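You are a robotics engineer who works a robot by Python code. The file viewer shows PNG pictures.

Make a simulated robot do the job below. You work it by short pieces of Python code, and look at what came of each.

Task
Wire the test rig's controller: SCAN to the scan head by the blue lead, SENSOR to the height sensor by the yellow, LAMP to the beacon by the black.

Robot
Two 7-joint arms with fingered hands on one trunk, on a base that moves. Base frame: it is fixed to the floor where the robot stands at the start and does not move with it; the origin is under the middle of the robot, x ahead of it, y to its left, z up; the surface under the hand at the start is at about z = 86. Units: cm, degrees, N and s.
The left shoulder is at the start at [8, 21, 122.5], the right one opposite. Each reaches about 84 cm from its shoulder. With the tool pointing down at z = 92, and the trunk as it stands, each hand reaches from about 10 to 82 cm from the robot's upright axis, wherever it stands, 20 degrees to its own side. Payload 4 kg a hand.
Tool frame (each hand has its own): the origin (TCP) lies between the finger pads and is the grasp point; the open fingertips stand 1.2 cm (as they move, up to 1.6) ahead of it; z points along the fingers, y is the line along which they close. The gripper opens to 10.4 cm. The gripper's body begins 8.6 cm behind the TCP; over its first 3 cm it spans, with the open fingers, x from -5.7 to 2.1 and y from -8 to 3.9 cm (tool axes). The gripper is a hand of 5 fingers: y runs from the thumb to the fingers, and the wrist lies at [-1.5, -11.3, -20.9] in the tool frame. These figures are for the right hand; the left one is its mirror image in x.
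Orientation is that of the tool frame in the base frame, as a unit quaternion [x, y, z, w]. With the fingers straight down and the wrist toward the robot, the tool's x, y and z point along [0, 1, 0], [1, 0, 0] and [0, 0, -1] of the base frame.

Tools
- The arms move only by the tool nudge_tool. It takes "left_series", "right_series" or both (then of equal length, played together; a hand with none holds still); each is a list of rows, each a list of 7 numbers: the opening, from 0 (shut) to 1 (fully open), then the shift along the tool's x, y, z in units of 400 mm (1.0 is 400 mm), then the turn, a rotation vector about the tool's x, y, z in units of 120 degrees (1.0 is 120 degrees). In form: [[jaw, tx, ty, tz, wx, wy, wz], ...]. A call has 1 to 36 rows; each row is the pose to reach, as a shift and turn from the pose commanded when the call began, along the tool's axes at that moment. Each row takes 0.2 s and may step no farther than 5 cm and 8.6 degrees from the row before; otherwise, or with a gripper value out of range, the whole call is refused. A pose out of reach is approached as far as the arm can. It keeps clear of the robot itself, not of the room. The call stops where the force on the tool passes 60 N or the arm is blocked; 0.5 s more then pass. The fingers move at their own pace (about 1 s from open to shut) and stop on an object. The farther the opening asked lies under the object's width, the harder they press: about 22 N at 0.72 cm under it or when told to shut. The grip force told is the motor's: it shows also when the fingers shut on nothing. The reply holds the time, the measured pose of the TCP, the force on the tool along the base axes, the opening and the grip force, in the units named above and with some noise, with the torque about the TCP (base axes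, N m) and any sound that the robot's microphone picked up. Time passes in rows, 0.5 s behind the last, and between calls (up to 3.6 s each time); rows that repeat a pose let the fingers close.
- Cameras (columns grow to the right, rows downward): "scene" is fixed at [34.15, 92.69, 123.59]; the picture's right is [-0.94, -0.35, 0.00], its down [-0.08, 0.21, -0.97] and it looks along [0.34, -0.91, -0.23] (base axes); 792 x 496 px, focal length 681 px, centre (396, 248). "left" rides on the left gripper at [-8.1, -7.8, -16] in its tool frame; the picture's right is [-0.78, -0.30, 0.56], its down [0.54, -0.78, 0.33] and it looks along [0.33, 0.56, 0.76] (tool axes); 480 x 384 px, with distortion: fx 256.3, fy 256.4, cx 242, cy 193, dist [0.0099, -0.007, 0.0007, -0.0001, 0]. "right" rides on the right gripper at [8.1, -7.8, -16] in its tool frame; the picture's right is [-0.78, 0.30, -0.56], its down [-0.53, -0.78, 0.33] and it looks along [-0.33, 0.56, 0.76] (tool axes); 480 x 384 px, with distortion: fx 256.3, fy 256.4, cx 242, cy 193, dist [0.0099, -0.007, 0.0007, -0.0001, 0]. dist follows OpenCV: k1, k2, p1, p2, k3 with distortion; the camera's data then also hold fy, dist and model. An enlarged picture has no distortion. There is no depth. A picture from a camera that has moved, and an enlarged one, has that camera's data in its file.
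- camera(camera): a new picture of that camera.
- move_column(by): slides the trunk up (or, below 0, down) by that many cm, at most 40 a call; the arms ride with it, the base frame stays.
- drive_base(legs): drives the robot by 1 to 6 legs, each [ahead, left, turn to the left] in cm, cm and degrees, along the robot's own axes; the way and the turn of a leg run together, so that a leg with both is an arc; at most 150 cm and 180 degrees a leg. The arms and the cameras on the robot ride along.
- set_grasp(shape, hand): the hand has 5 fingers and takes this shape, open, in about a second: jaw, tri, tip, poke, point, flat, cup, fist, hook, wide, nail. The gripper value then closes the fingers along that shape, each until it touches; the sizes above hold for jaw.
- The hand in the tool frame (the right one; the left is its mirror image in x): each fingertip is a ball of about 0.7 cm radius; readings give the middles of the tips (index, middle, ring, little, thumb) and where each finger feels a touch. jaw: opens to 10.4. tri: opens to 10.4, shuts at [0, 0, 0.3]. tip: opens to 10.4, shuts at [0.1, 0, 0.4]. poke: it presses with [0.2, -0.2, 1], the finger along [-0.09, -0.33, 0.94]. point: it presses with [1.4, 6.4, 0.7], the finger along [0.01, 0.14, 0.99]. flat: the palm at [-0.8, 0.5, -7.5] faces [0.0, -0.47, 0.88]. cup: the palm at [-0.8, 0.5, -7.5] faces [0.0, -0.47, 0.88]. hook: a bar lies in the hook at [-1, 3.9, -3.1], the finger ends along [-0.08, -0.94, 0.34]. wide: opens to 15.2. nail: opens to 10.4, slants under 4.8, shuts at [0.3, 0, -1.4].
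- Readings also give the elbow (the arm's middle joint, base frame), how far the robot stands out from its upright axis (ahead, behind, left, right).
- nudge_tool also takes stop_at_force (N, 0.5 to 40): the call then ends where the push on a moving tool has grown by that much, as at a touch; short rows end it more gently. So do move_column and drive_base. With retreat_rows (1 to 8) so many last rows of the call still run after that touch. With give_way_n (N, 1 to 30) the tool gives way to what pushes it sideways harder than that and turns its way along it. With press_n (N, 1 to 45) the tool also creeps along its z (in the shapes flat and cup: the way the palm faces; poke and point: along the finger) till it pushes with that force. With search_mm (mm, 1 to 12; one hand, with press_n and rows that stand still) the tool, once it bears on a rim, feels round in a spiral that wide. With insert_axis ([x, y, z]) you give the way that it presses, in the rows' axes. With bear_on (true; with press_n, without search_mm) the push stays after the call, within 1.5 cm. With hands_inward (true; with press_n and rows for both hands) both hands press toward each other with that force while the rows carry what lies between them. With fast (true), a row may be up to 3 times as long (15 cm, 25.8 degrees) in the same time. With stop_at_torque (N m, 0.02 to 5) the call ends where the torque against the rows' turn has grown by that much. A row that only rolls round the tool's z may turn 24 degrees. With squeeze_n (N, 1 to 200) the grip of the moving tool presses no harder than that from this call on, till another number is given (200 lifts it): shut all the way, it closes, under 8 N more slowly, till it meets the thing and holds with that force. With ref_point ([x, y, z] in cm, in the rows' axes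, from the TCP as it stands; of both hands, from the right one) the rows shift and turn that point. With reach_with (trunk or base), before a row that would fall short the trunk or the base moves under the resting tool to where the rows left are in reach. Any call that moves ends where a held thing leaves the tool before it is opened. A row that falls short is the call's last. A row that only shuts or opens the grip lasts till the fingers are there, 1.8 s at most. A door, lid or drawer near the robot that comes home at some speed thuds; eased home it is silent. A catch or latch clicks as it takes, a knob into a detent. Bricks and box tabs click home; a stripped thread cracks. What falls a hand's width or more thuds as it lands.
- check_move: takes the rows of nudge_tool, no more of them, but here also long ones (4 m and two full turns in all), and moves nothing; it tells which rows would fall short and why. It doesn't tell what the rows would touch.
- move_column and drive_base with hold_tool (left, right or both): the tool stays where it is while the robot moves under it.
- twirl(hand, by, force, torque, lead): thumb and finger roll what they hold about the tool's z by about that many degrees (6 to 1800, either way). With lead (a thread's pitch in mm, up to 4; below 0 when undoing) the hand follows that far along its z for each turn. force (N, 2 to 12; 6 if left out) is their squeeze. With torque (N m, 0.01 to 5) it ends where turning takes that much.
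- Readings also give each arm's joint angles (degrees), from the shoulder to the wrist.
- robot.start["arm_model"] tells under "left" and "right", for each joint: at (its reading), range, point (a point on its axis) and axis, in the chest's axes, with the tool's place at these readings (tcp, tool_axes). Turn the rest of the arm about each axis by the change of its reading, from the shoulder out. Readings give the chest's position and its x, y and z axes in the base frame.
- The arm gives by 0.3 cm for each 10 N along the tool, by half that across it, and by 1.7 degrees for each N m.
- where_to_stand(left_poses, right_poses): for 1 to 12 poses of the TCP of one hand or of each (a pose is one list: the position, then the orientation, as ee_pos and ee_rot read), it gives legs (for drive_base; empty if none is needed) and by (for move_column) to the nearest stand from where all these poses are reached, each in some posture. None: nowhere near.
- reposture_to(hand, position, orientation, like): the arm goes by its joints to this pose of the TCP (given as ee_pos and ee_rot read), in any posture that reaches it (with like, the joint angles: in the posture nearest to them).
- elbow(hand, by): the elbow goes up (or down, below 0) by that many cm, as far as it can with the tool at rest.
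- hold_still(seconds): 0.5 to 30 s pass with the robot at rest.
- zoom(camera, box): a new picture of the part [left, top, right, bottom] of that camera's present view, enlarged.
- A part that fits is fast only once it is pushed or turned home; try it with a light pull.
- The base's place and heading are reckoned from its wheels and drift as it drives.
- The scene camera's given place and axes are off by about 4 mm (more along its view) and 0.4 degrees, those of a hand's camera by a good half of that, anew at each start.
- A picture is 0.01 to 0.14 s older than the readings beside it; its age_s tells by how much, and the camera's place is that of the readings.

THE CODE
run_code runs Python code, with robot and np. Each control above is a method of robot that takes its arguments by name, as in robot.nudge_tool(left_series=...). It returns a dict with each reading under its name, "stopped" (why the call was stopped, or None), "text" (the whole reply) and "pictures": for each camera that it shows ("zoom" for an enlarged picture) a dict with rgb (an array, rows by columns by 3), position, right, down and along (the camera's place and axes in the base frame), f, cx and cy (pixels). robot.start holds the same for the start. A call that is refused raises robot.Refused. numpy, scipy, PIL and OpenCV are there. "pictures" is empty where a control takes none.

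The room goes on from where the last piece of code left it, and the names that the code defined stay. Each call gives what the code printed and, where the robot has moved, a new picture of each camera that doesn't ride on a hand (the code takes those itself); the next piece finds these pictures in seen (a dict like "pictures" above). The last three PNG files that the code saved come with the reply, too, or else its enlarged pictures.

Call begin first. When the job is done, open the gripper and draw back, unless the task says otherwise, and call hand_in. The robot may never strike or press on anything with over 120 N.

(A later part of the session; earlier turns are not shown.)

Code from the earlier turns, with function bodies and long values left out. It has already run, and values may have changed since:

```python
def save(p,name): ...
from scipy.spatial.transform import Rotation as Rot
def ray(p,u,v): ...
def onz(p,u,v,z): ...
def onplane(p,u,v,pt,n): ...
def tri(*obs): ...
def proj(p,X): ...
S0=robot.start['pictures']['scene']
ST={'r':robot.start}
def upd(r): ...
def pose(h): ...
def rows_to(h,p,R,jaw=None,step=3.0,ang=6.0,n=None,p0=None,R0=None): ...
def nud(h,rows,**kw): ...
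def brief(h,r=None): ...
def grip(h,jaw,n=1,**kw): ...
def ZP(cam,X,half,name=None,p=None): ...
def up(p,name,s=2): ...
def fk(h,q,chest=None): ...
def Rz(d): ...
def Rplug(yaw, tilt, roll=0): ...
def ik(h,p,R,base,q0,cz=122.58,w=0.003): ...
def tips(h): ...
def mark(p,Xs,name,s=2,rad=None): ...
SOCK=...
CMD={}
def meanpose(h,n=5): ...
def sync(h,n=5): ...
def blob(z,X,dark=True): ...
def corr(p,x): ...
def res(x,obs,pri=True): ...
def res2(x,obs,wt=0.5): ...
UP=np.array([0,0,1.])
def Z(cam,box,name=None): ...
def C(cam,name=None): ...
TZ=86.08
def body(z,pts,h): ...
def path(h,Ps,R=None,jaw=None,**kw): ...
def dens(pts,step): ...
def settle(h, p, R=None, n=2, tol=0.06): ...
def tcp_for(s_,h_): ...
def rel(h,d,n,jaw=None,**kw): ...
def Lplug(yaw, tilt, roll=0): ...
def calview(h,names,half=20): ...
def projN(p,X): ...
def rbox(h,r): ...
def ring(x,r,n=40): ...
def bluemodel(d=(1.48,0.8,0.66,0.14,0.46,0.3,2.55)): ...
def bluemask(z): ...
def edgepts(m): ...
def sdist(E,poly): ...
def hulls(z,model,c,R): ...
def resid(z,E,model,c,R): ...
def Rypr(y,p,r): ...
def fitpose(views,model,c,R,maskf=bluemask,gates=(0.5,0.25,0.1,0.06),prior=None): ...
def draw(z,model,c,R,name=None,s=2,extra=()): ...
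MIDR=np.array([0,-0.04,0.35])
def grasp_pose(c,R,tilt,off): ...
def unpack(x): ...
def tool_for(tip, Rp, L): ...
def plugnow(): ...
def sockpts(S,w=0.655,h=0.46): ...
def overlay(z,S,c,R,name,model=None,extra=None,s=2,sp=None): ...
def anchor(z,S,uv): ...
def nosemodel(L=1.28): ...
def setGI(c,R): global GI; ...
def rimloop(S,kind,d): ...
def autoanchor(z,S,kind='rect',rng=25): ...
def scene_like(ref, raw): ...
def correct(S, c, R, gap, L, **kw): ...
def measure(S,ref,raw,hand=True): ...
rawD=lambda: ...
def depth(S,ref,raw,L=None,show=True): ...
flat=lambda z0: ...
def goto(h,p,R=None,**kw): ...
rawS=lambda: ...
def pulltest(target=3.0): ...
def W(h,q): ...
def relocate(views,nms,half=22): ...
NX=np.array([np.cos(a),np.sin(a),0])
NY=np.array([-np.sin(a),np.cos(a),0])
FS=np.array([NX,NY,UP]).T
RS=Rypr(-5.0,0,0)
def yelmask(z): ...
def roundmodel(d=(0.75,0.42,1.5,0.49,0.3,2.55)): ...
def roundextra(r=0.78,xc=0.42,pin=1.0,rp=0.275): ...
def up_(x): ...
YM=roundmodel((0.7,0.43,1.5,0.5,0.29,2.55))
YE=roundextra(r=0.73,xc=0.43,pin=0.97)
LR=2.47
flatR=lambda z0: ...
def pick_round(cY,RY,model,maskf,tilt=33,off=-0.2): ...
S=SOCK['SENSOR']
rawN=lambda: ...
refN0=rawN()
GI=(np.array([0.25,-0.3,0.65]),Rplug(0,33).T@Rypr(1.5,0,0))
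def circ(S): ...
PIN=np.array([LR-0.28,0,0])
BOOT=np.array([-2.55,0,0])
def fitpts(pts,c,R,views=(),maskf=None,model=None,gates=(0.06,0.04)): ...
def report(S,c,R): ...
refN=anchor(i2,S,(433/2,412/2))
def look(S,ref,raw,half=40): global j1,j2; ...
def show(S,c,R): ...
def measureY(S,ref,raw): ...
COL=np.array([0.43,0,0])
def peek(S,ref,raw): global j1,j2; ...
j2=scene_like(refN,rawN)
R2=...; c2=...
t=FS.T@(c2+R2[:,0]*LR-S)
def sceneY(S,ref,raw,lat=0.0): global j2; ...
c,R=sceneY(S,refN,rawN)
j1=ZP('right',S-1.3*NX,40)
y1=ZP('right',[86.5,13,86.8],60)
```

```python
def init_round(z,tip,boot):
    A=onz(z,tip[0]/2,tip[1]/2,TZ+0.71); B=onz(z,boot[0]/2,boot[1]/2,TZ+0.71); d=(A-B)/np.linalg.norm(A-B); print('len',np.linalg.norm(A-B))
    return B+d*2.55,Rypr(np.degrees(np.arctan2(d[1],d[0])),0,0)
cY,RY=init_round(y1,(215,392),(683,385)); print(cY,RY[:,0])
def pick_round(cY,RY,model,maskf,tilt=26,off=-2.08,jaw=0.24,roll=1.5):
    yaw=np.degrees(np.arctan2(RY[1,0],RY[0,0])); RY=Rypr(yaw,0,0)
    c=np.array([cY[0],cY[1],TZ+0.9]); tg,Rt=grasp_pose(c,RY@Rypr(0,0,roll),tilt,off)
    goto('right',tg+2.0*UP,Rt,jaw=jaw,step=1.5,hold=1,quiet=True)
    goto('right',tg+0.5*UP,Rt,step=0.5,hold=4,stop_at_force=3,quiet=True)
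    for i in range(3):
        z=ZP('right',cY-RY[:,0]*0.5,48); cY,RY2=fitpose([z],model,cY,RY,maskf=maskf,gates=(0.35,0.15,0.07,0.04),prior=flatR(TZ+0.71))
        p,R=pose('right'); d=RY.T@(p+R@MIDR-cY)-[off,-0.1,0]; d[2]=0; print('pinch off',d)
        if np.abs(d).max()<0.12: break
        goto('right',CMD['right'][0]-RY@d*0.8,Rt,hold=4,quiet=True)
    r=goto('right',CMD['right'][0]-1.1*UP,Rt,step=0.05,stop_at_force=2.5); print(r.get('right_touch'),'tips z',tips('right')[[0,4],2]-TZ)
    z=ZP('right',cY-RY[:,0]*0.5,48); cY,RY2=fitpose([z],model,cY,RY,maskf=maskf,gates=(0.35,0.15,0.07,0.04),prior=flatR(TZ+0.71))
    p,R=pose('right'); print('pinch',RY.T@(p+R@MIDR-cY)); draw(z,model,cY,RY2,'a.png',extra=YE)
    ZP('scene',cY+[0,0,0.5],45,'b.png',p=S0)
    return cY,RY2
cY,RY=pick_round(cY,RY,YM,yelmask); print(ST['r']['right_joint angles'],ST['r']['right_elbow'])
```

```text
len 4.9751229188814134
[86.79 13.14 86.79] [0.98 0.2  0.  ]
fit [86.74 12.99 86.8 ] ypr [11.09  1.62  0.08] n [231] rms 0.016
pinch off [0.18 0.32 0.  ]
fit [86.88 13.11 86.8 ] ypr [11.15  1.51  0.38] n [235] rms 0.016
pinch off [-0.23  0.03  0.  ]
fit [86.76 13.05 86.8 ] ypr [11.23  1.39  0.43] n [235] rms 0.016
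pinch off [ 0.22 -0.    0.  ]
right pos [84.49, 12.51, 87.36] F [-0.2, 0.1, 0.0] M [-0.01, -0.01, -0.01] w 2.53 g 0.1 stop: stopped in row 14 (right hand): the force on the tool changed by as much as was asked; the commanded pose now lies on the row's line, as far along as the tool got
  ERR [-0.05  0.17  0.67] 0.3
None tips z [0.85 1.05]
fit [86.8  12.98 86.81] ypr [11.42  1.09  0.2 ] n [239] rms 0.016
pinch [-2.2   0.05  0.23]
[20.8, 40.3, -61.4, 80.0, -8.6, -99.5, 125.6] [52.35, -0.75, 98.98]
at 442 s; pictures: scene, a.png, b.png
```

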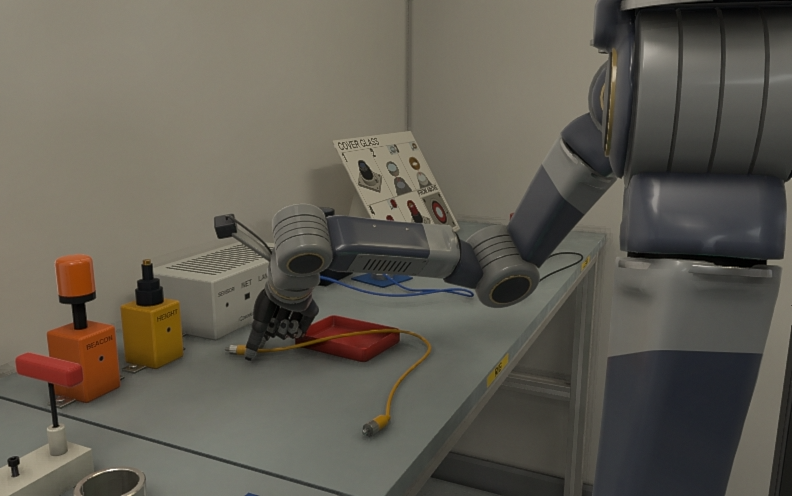

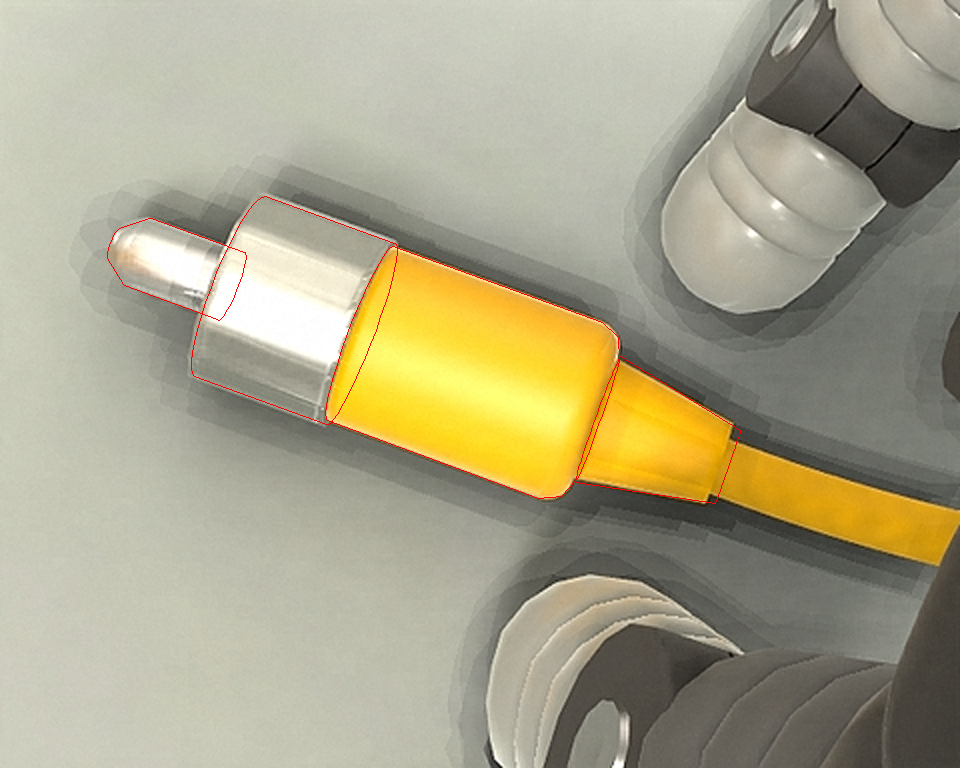

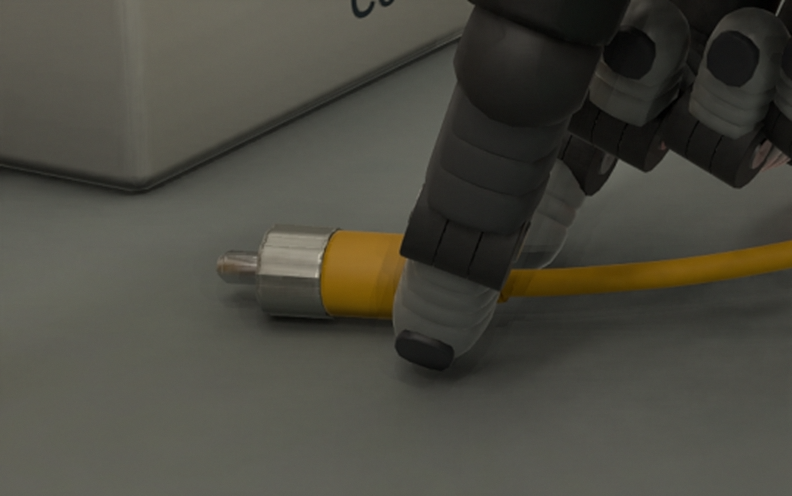

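```python
def meantouch(n=6,h='right'):
    A=[];B=[]
    for i in range(n):
        upd(robot.hold_still(seconds=0.5)); t=ST['r'].get(h+'_touch')
        if t and t[0] is not None and t[4] is not None: A.append(t[0]); B.append(t[4])
    if A: print('touch',np.mean(A,0),np.mean(B,0),'tips',ST['r'][h+'_fingertips'][0],ST['r'][h+'_fingertips'][4],'w',ST['r'][h+'_width'],'g',ST['r'][h+'_gripper_force'])
    else: print('no touch',t)
def press_table(target=2.0):
    for i in range(6):
        goto('right',CMD['right'][0]-0.07*UP,hold=3,quiet=True); f=ST['r']['right_mean force'][2]
        if f>target: break
    print('Fz',f,ST['r'].get('right_touch'),'tips z',tips('right')[[0,4],2]-TZ)
goto('right',CMD['right'][0]+0.08*RY[:,0],Rplug(11.3,26,0),hold=1)
press_table()
r=grip('right',0.0,n=3,squeeze_n=8); brief('right',r); meantouch(3)
up(ZP('right',cY-RY[:,0]*0.5,48),'a.png')
goto('right',CMD['right'][0]+2.5*UP,step=0.5,hold=2); meantouch(4)
y3=ZP('right',cY-RY[:,0]*0.5+2.5*UP,48); up(y3,'b.png'); ZP('scene',cY+[0,0,2.5],45,'c.png',p=S0)
```

```text
right pos [84.61, 12.33, 87.34] F [0.3, 0.4, 0.6] M [-0.04, 0.0, -0.01] w 2.57 g 0.0 stop: None
Fz 3.37 [[-0.49, 1.74, 1.1], None, None, None, [-0.45, -1.88, 1.01]] tips z [0.9  1.03]
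right pos [84.59, 12.36, 87.3] F [-0.6, 0.9, 4.3] M [0.07, -0.01, -0.02] w 0.44 g 2.4 stop: None
touch [0.11 0.4  0.56] [-0.01 -0.58  0.62] tips [0.09, 0.84, 0.39] [0.16, -1.0, 0.28] w 0.5 g 8.0
right pos [84.6, 12.44, 89.49] F [0.3, -0.2, -0.2] M [-0.02, -0.01, -0.01] w 0.39 g 3.7 stop: None
touch [0.14 0.26 0.62] [ 0.1  -0.42  0.5 ] tips [0.09, 0.84, 0.39] [-0.01, -0.98, 0.36] w 0.39 g 3.6
at 452 s; pictures: scene, a.png, b.png, c.png
```

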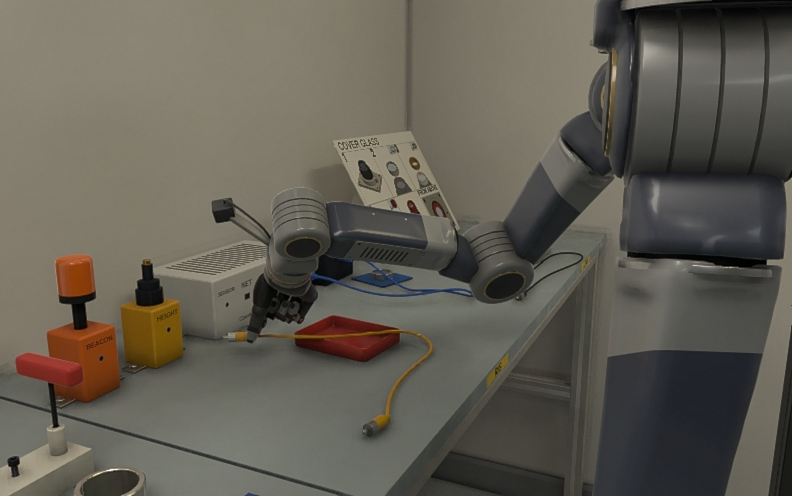

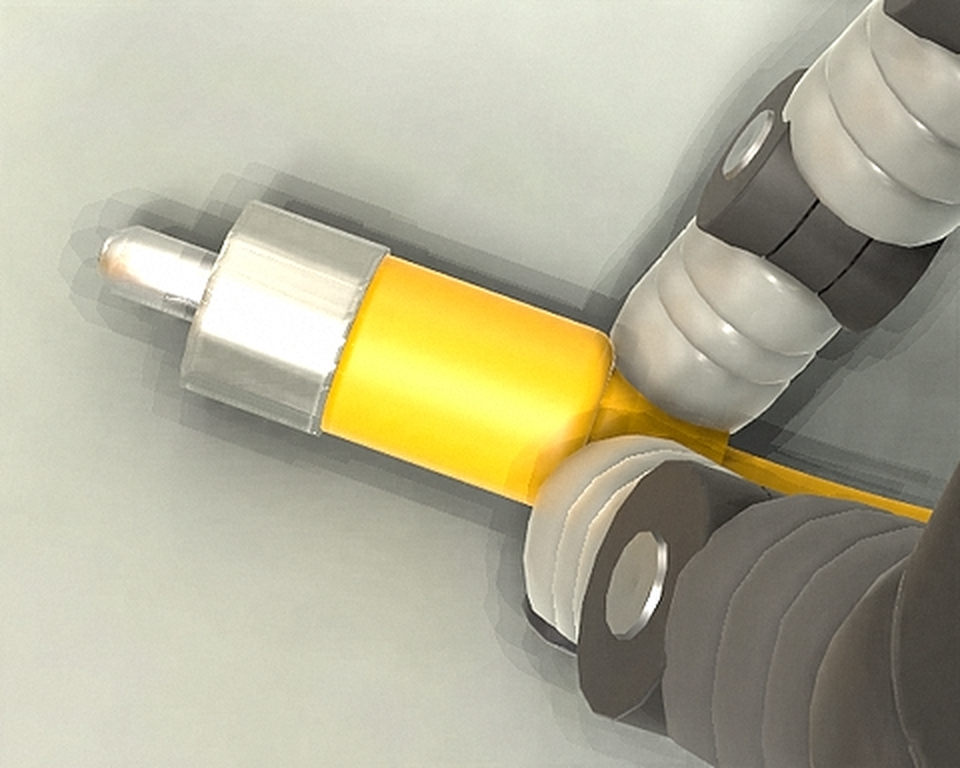

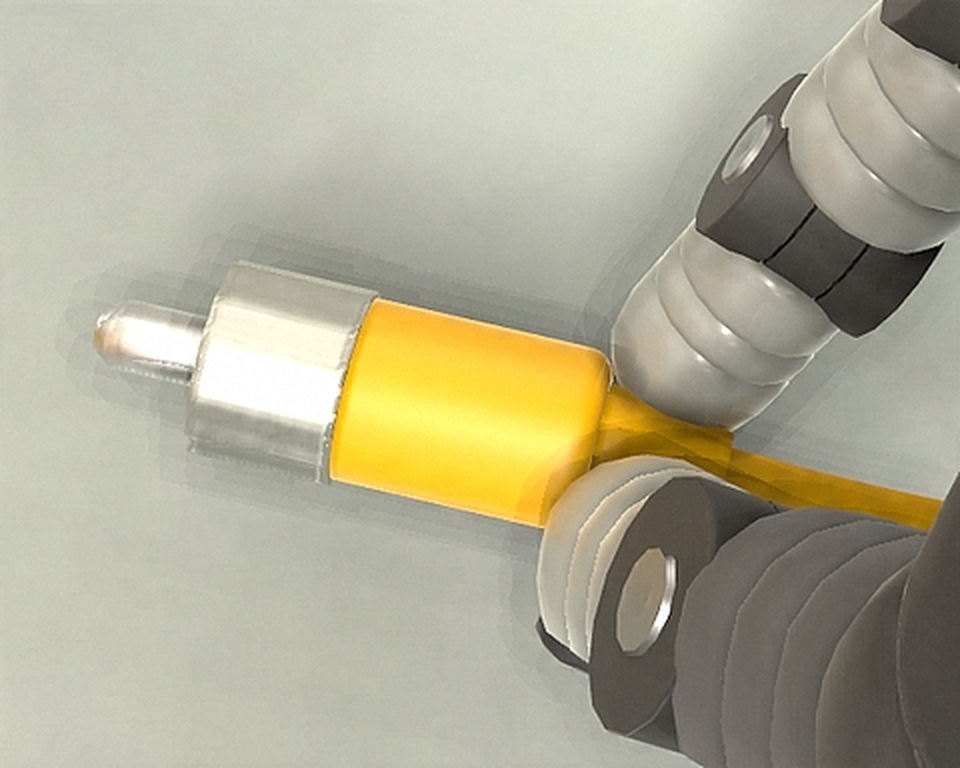

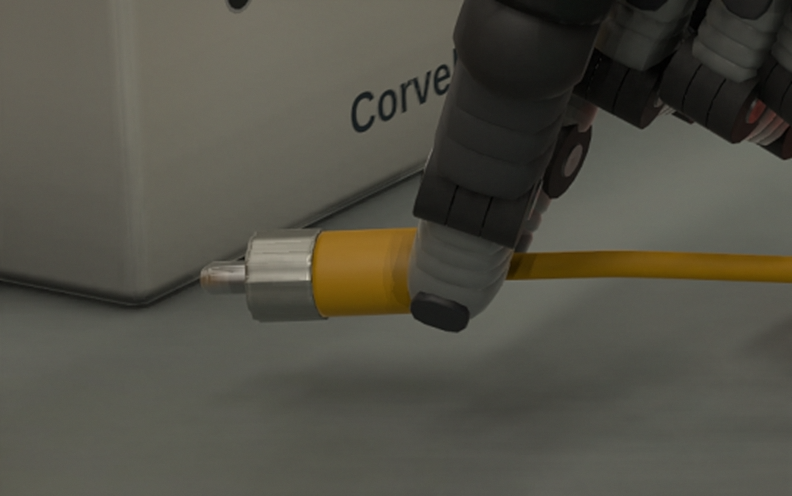

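```python
goto('right',CMD['right'][0]+1.5*UP,step=0.5,quiet=True)
goto('right',[84.2,4.2,90.6],Rplug(-5,22),step=0.5,ang=2)
goto('right',[84.2,4.2,88.0],Rplug(-5,14),step=0.3,ang=2,hold=2,stop_at_force=2.5); print(ST['r']['right_joint angles'])
ZP('scene',[85,4,87.5],50,'a.png',p=S0); up(ZP('right',[86,4.2,87.2],60),'b.png')
```

```text
right pos [84.33, 4.0, 90.47] F [-0.5, -0.3, -0.1] M [0.0, -0.01, 0.03] w 0.39 g 3.5 stop: None
right pos [84.23, 4.0, 87.92] F [-0.1, 0.7, 0.7] M [-0.01, 0.0, -0.03] w 0.39 g 3.7 stop: None
[20.4, 46.7, -51.6, 69.2, -3.7, -110.3, 122.1]
at 460 s; pictures: scene, a.png, b.png
```

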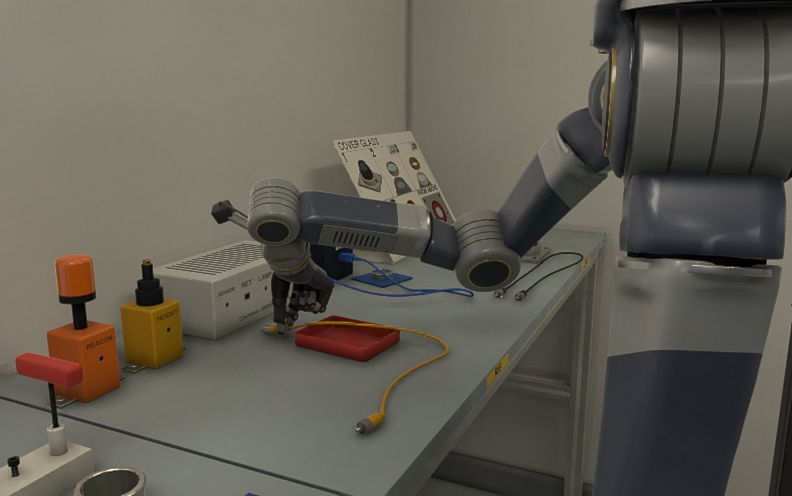

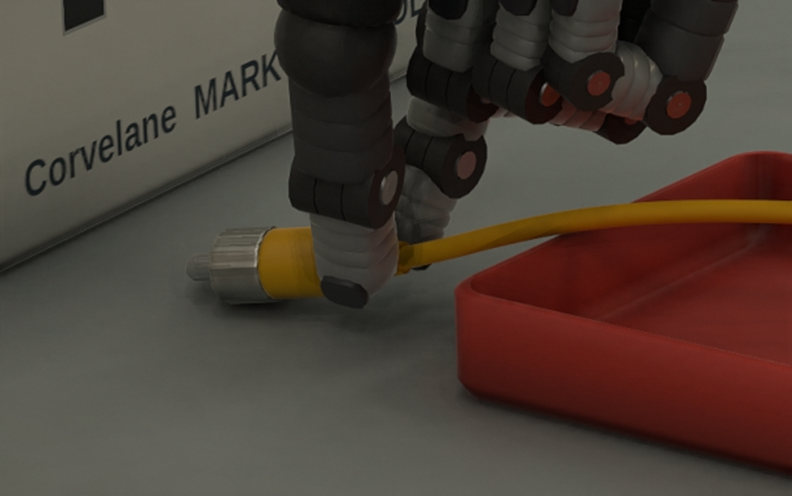

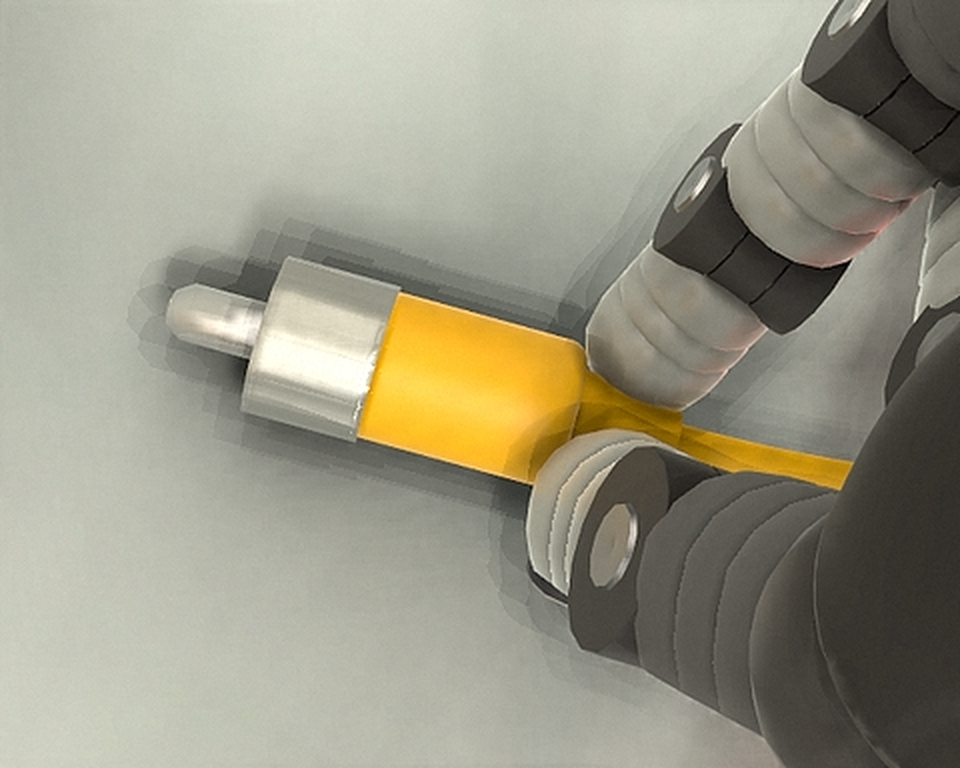

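```python
def scene_off(raw0,ref):
    # angular shift of the scene camera found at a socket
    return np.array([ref['cx']-raw0['cx'],ref['cy']-raw0['cy']])/raw0['f']
SO=scene_off(refN0,refN); print(SO)
def ZS(X,half,name=None):
    z=dict(ZP('scene',X,half,p=S0)); z['cx']+=SO[0]*z['f']; z['cy']+=SO[1]*z['f']
    if name: save(z,name)
    return z
nud('right',[[j,0,0,0,0,0,0] for j in np.linspace(0.03,0.22,10).tolist()]+[[0.22,0,0,0,0,0,0]]*4)
k1=ZP('right',[85.8,4.2,87.2],52); k2=ZS([86.3,4,87.3],36)
up(k1,'a.png'); up(k2,'b.png')
```

```text
[-0.01 -0.  ]
at 463 s; pictures: scene, a.png, b.png
```

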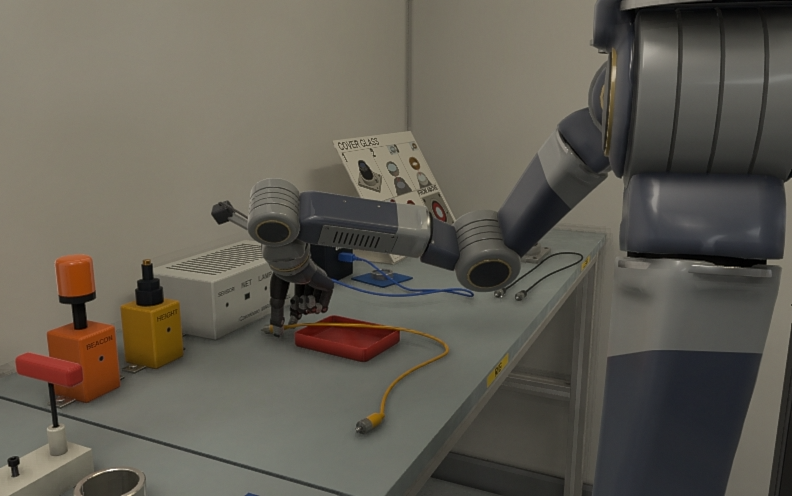

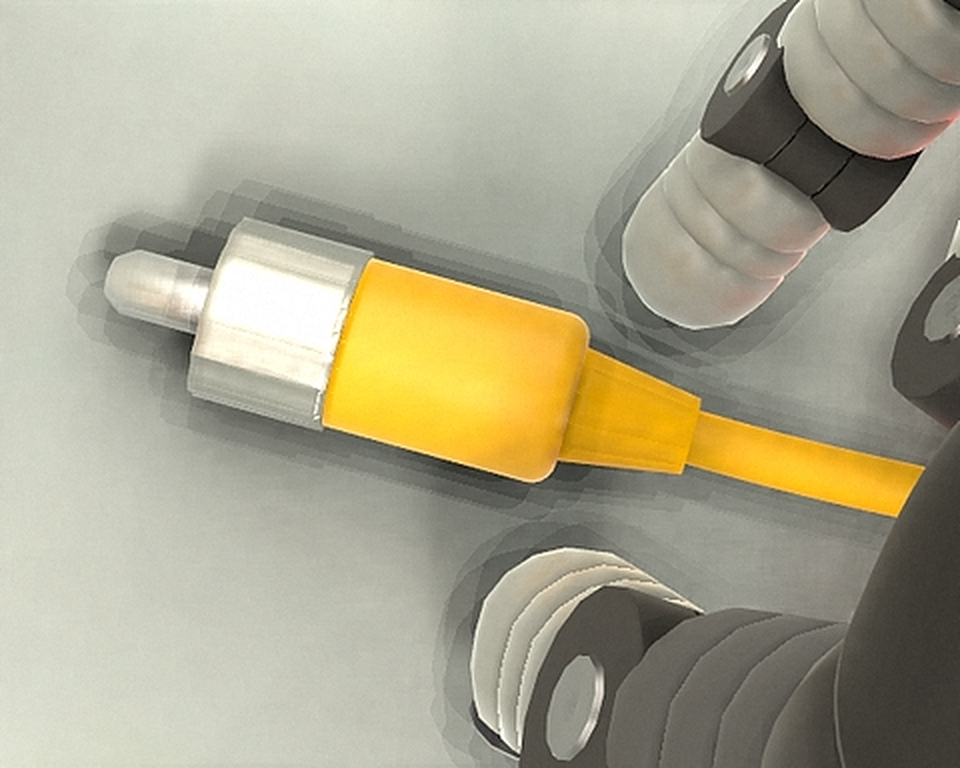

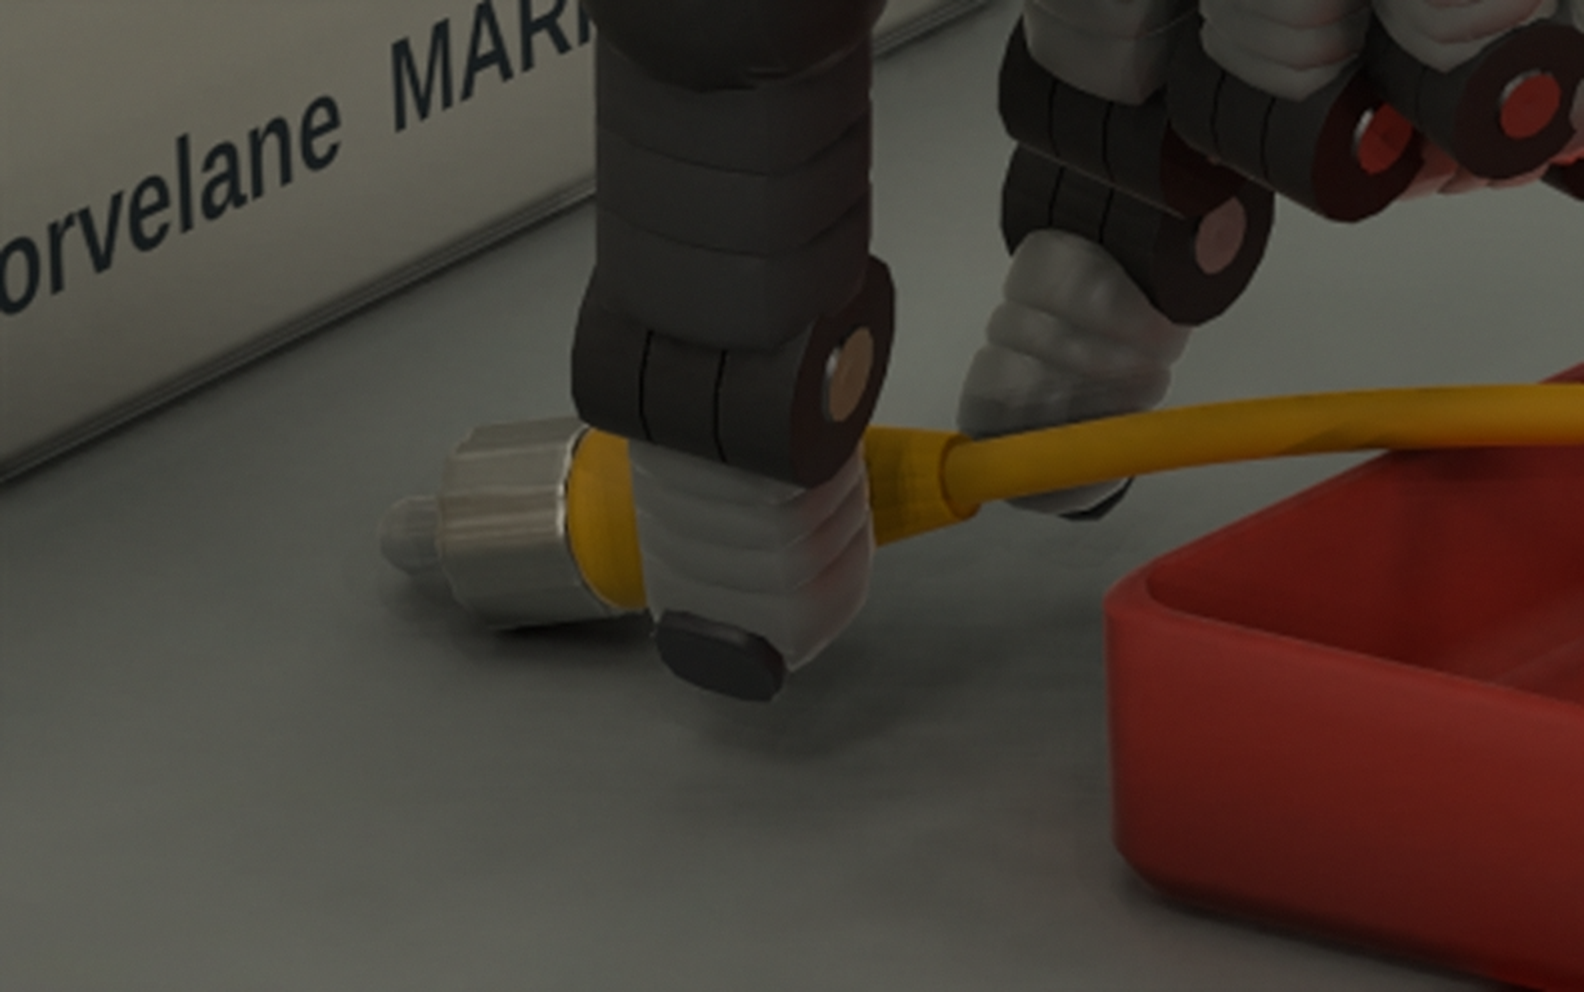

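```python
c,R=fitpts([(k1,PIN,(140/2,286/2)),(k1,BOOT,(692/2,437/2)),(k2,BOOT,(960/2,476/2)),(k2,PIN,(418/2,535/2))],np.array([86.2,4.2,87.1]),Rypr(-3,13,0),[k1,k2],yelmask,YM)
T=tips('right'); print([R.T@(t-c) for t in T[[0,4]]])
r=grip('right',0.0,n=3,squeeze_n=5); meantouch(6)
p,Rt=pose('right'); print('plug up in tool',Rt.T@R[:,2])
up(ZP('right',[85.8,4.2,87.2],52),'a.png'); up(ZS([86.3,4,87.3],36),'b.png')
```

```text
pts fit [-0.83 13.24  0.  ] res 0.036
fit [86.47  4.13 87.03] ypr [-0.   12.5   0.29] n [224, 129] rms 0.022
[array([-2.28, -1.94, -0.03]), array([-2.04,  1.91,  0.14])]
touch [0.2  0.21 0.5 ] [ 0.11 -0.61  0.39] tips [0.12, 0.73, 0.51] [-0.05, -1.14, 0.25] w 0.18 g 5.4
plug up in tool [ 0.45 -0.02 -0.89]
at 468 s; pictures: scene, a.png, b.png
```

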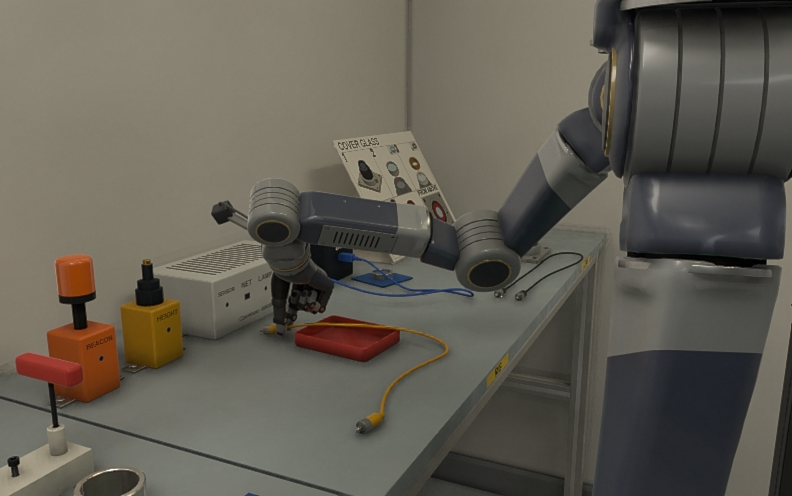

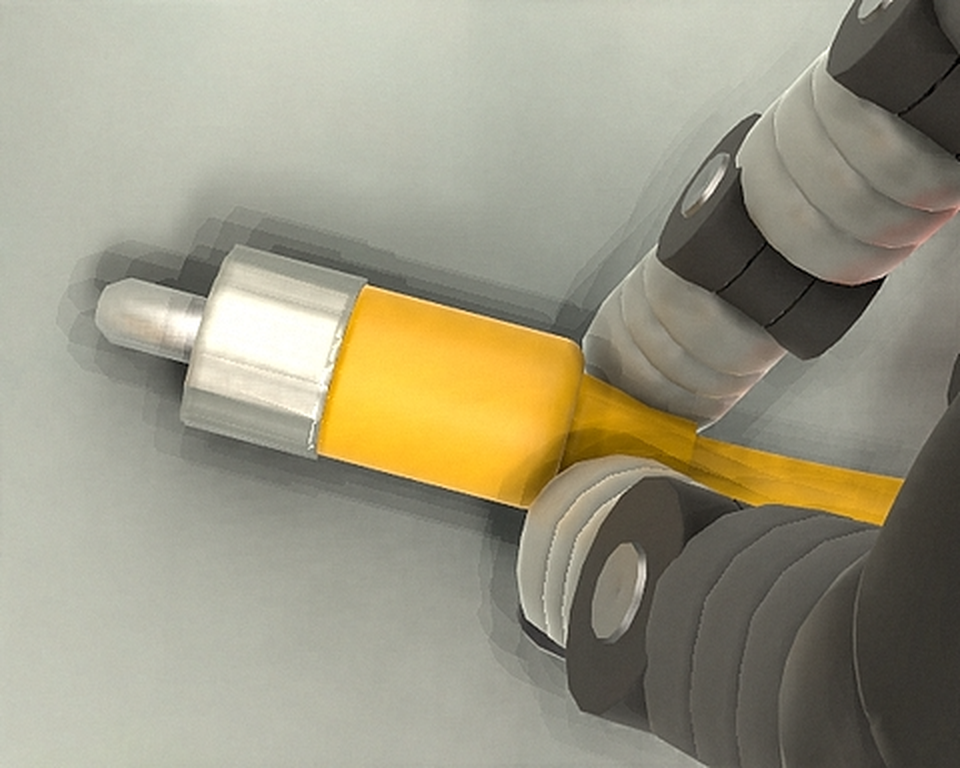

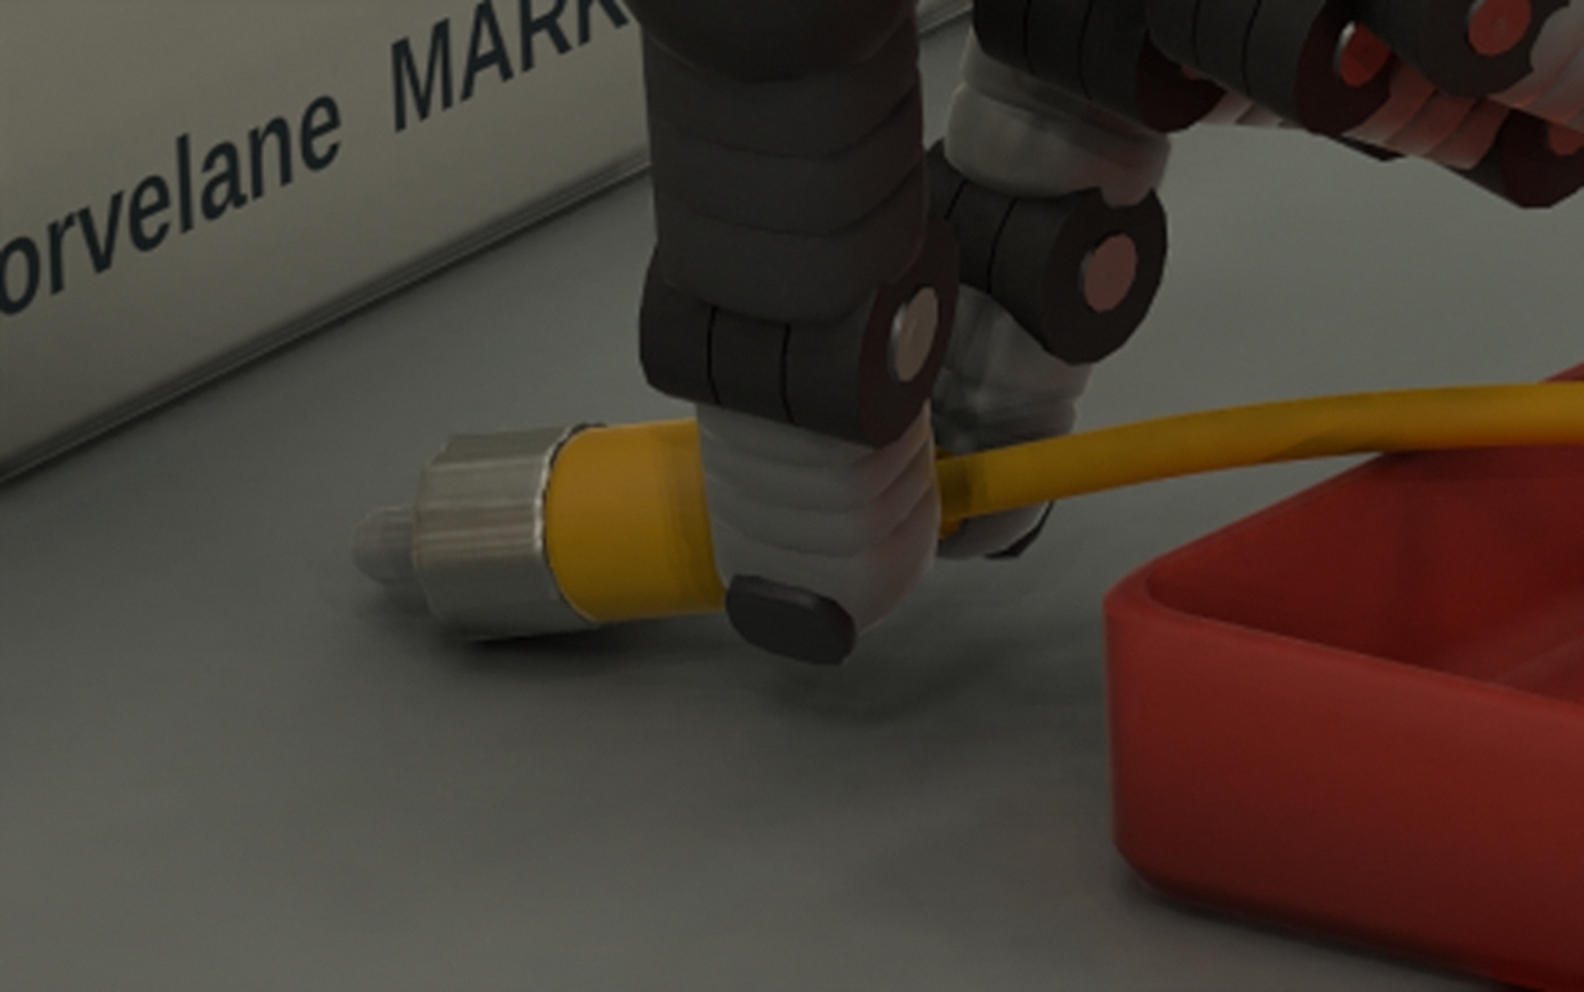

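```python
r=grip('right',0.0,n=4,squeeze_n=10); meantouch(5)
setGI(c,R); GI=(GI[0]+np.array([0,-0.2,0]),GI[1])
goto('right',CMD['right'][0]+2*UP,step=0.5,quiet=True)
p1,R1_=tool_for(S-1.2*NX,RS,LR); goto('right',p1,R1_,step=0.5,ang=2,hold=2); meantouch(5); print(ST['r']['right_joint angles'])
c,R=plugnow(); rawN=lambda: ZP('scene',SOCK['SENSOR']-2*NX,30,p=S0)
j1=ZP('right',S-2.2*NX,48); j2=scene_like(refN,rawN); show(S,c,R)
```

```text
touch [0.18 0.2  0.5 ] [ 0.19 -0.59  0.42] tips [0.16, 0.57, 0.45] [-0.05, -1.14, 0.25] w 0.12 g 9.8
right pos [87.11, 6.89, 91.18] F [-0.6, -0.2, -0.2] M [0.02, 0.0, 0.0] w 0.11 g 10.3 stop: None
touch [0.2  0.19 0.47] [ 0.08 -0.61  0.42] tips [0.16, 0.57, 0.45] [-0.05, -1.14, 0.25] w 0.11 g 9.7
[15.0, 49.1, -51.4, 68.6, -7.5, -109.5, 134.8]
at 478 s; pictures: scene, a.png, b.png
```

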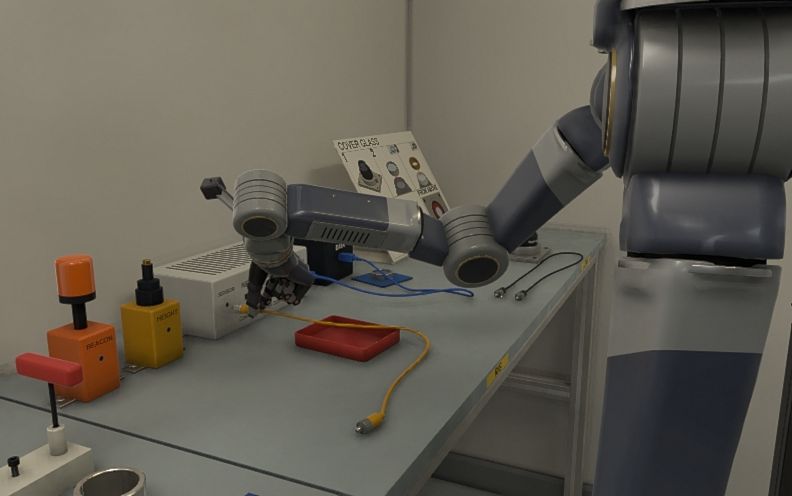

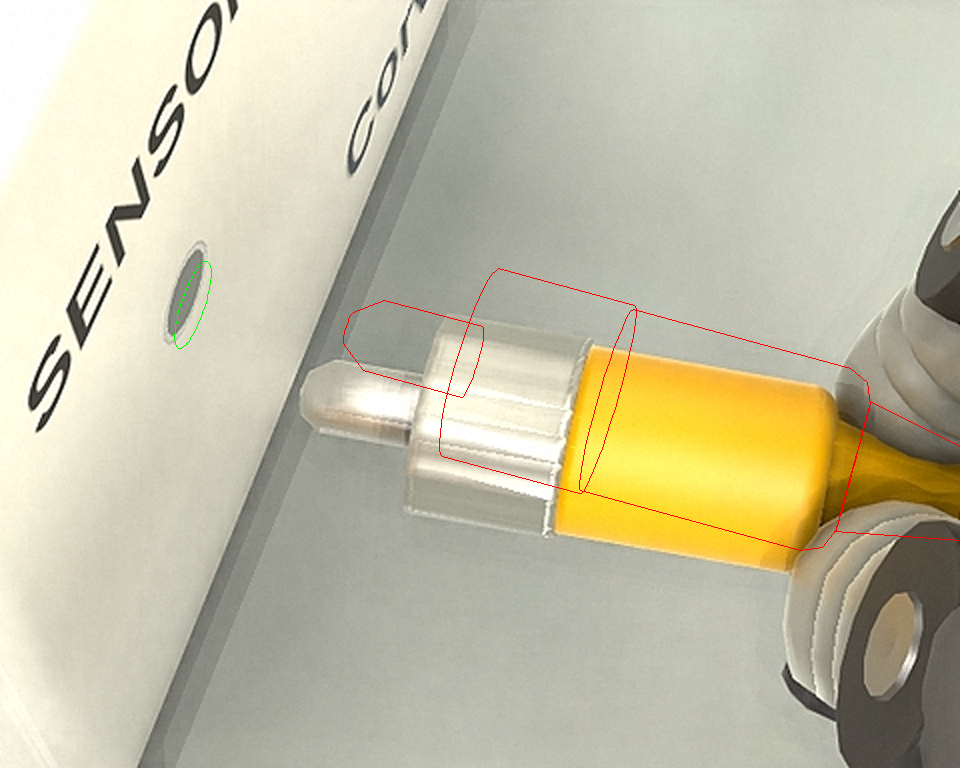

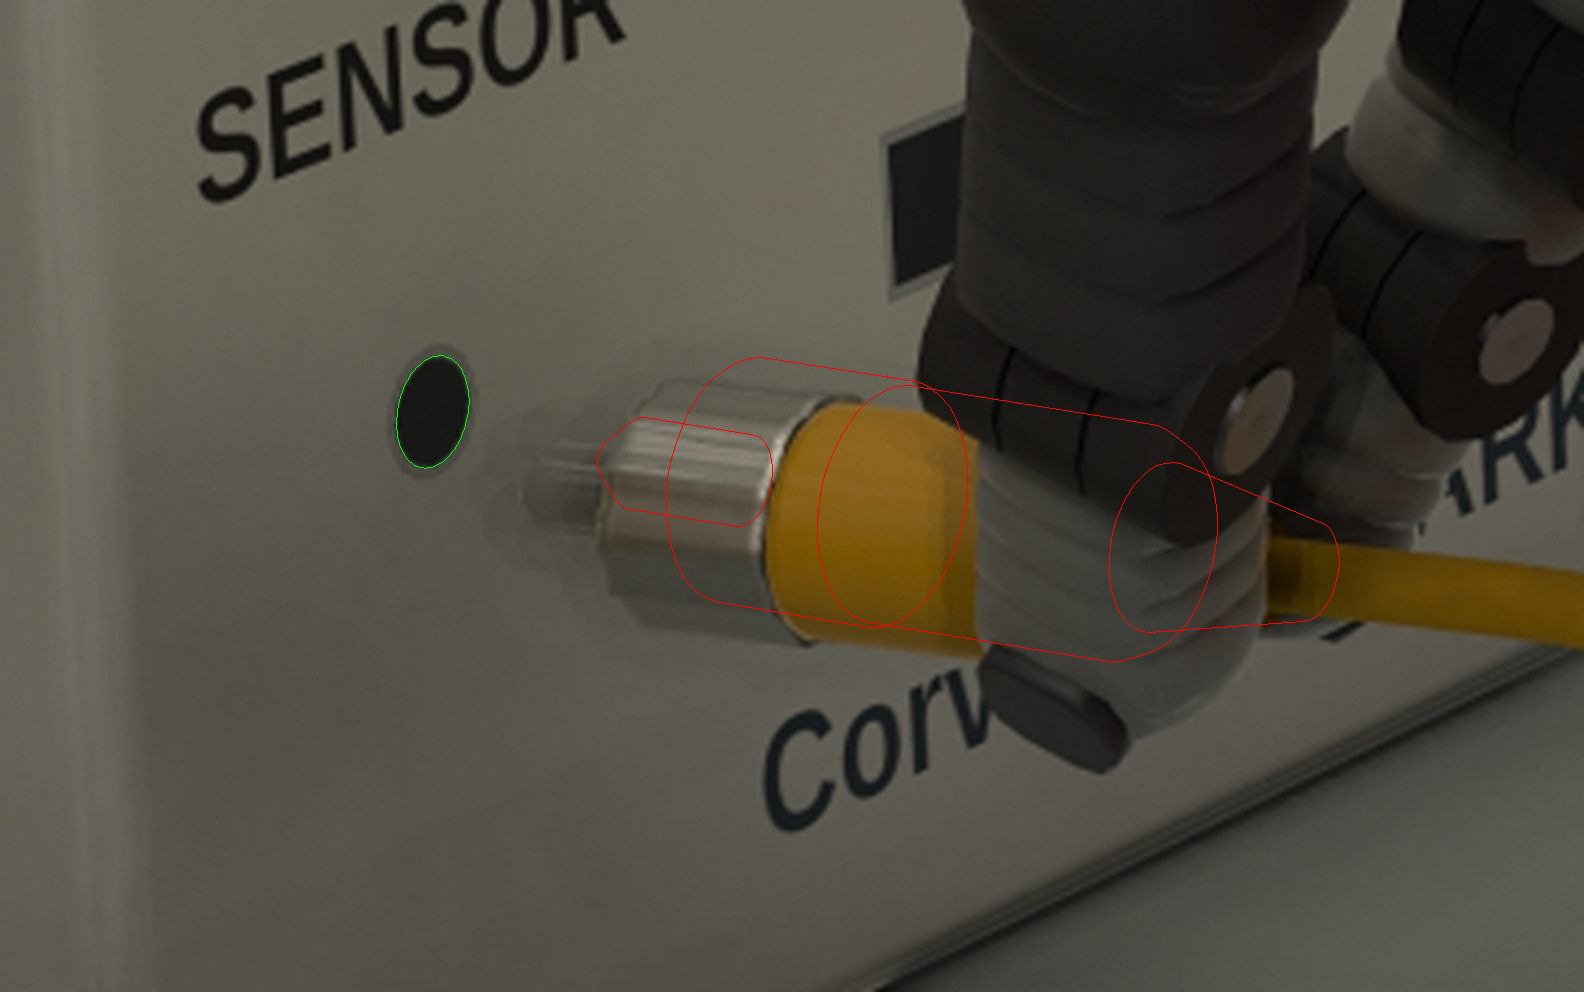

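```python
j1=anchor(j1,S,(186/2,293/2))
c2,R2=fitpts([(j1,PIN,(338/2,397/2)),(j1,COL,(573/2,440/2)),(j2,COL,(838/2,521/2)),(j2,PIN,(565/2,487/2))],c,R,[j1,j2],yelmask,YM)
report(S,c2,R2); setGI(c2,R2)
correct(S,c2,R2,0.4,LR,stop_at_force=3); print(ST['r']['right_joint angles'])
def measureY(S,ref,raw,rng=12):
    global j1,j2
    c,R=plugnow(); j1=autoanchor(ZP('right',S-1.9*NX,45),S,'round',rng=rng); j2=scene_like(ref,raw)
    c,R=fitpose([j1,j2],YM,c,R,maskf=yelmask,gates=(0.25,0.12,0.05,0.03),prior=lambda cc,RR_:np.r_[RR_[2,1],0.3*Rot.from_matrix(R.T@RR_).as_rotvec()])
    report(S,c,R); show(S,c,R); setGI(c,R); return c,R
c2,R2=measureY(S,refN,rawN)
```

```text
pts fit [ 2.04 -1.46 -0.  ] res 0.027
fit [89.6   7.32 90.83] ypr [ 0.93 -0.34  0.46] n [194, 158] rms 0.015
tip rel [-1.04  0.44 -0.16] ypr rel [ 5.93 -0.34  0.46]
right pos [87.74, 7.16, 91.47] F [-0.2, -0.3, -0.1] M [0.03, 0.03, -0.02] w 0.11 g 10.3 stop: None
[10.9, 52.1, -48.6, 62.0, -7.0, -111.5, 139.1]
fit [90.19  7.24 91.13] ypr [-3.94 -0.59 -0.59] n [192, 135] rms 0.012
tip rel [-0.43  0.2   0.15] ypr rel [ 1.06 -0.59 -0.59]
at 479 s; pictures: scene, a.png, b.png
```

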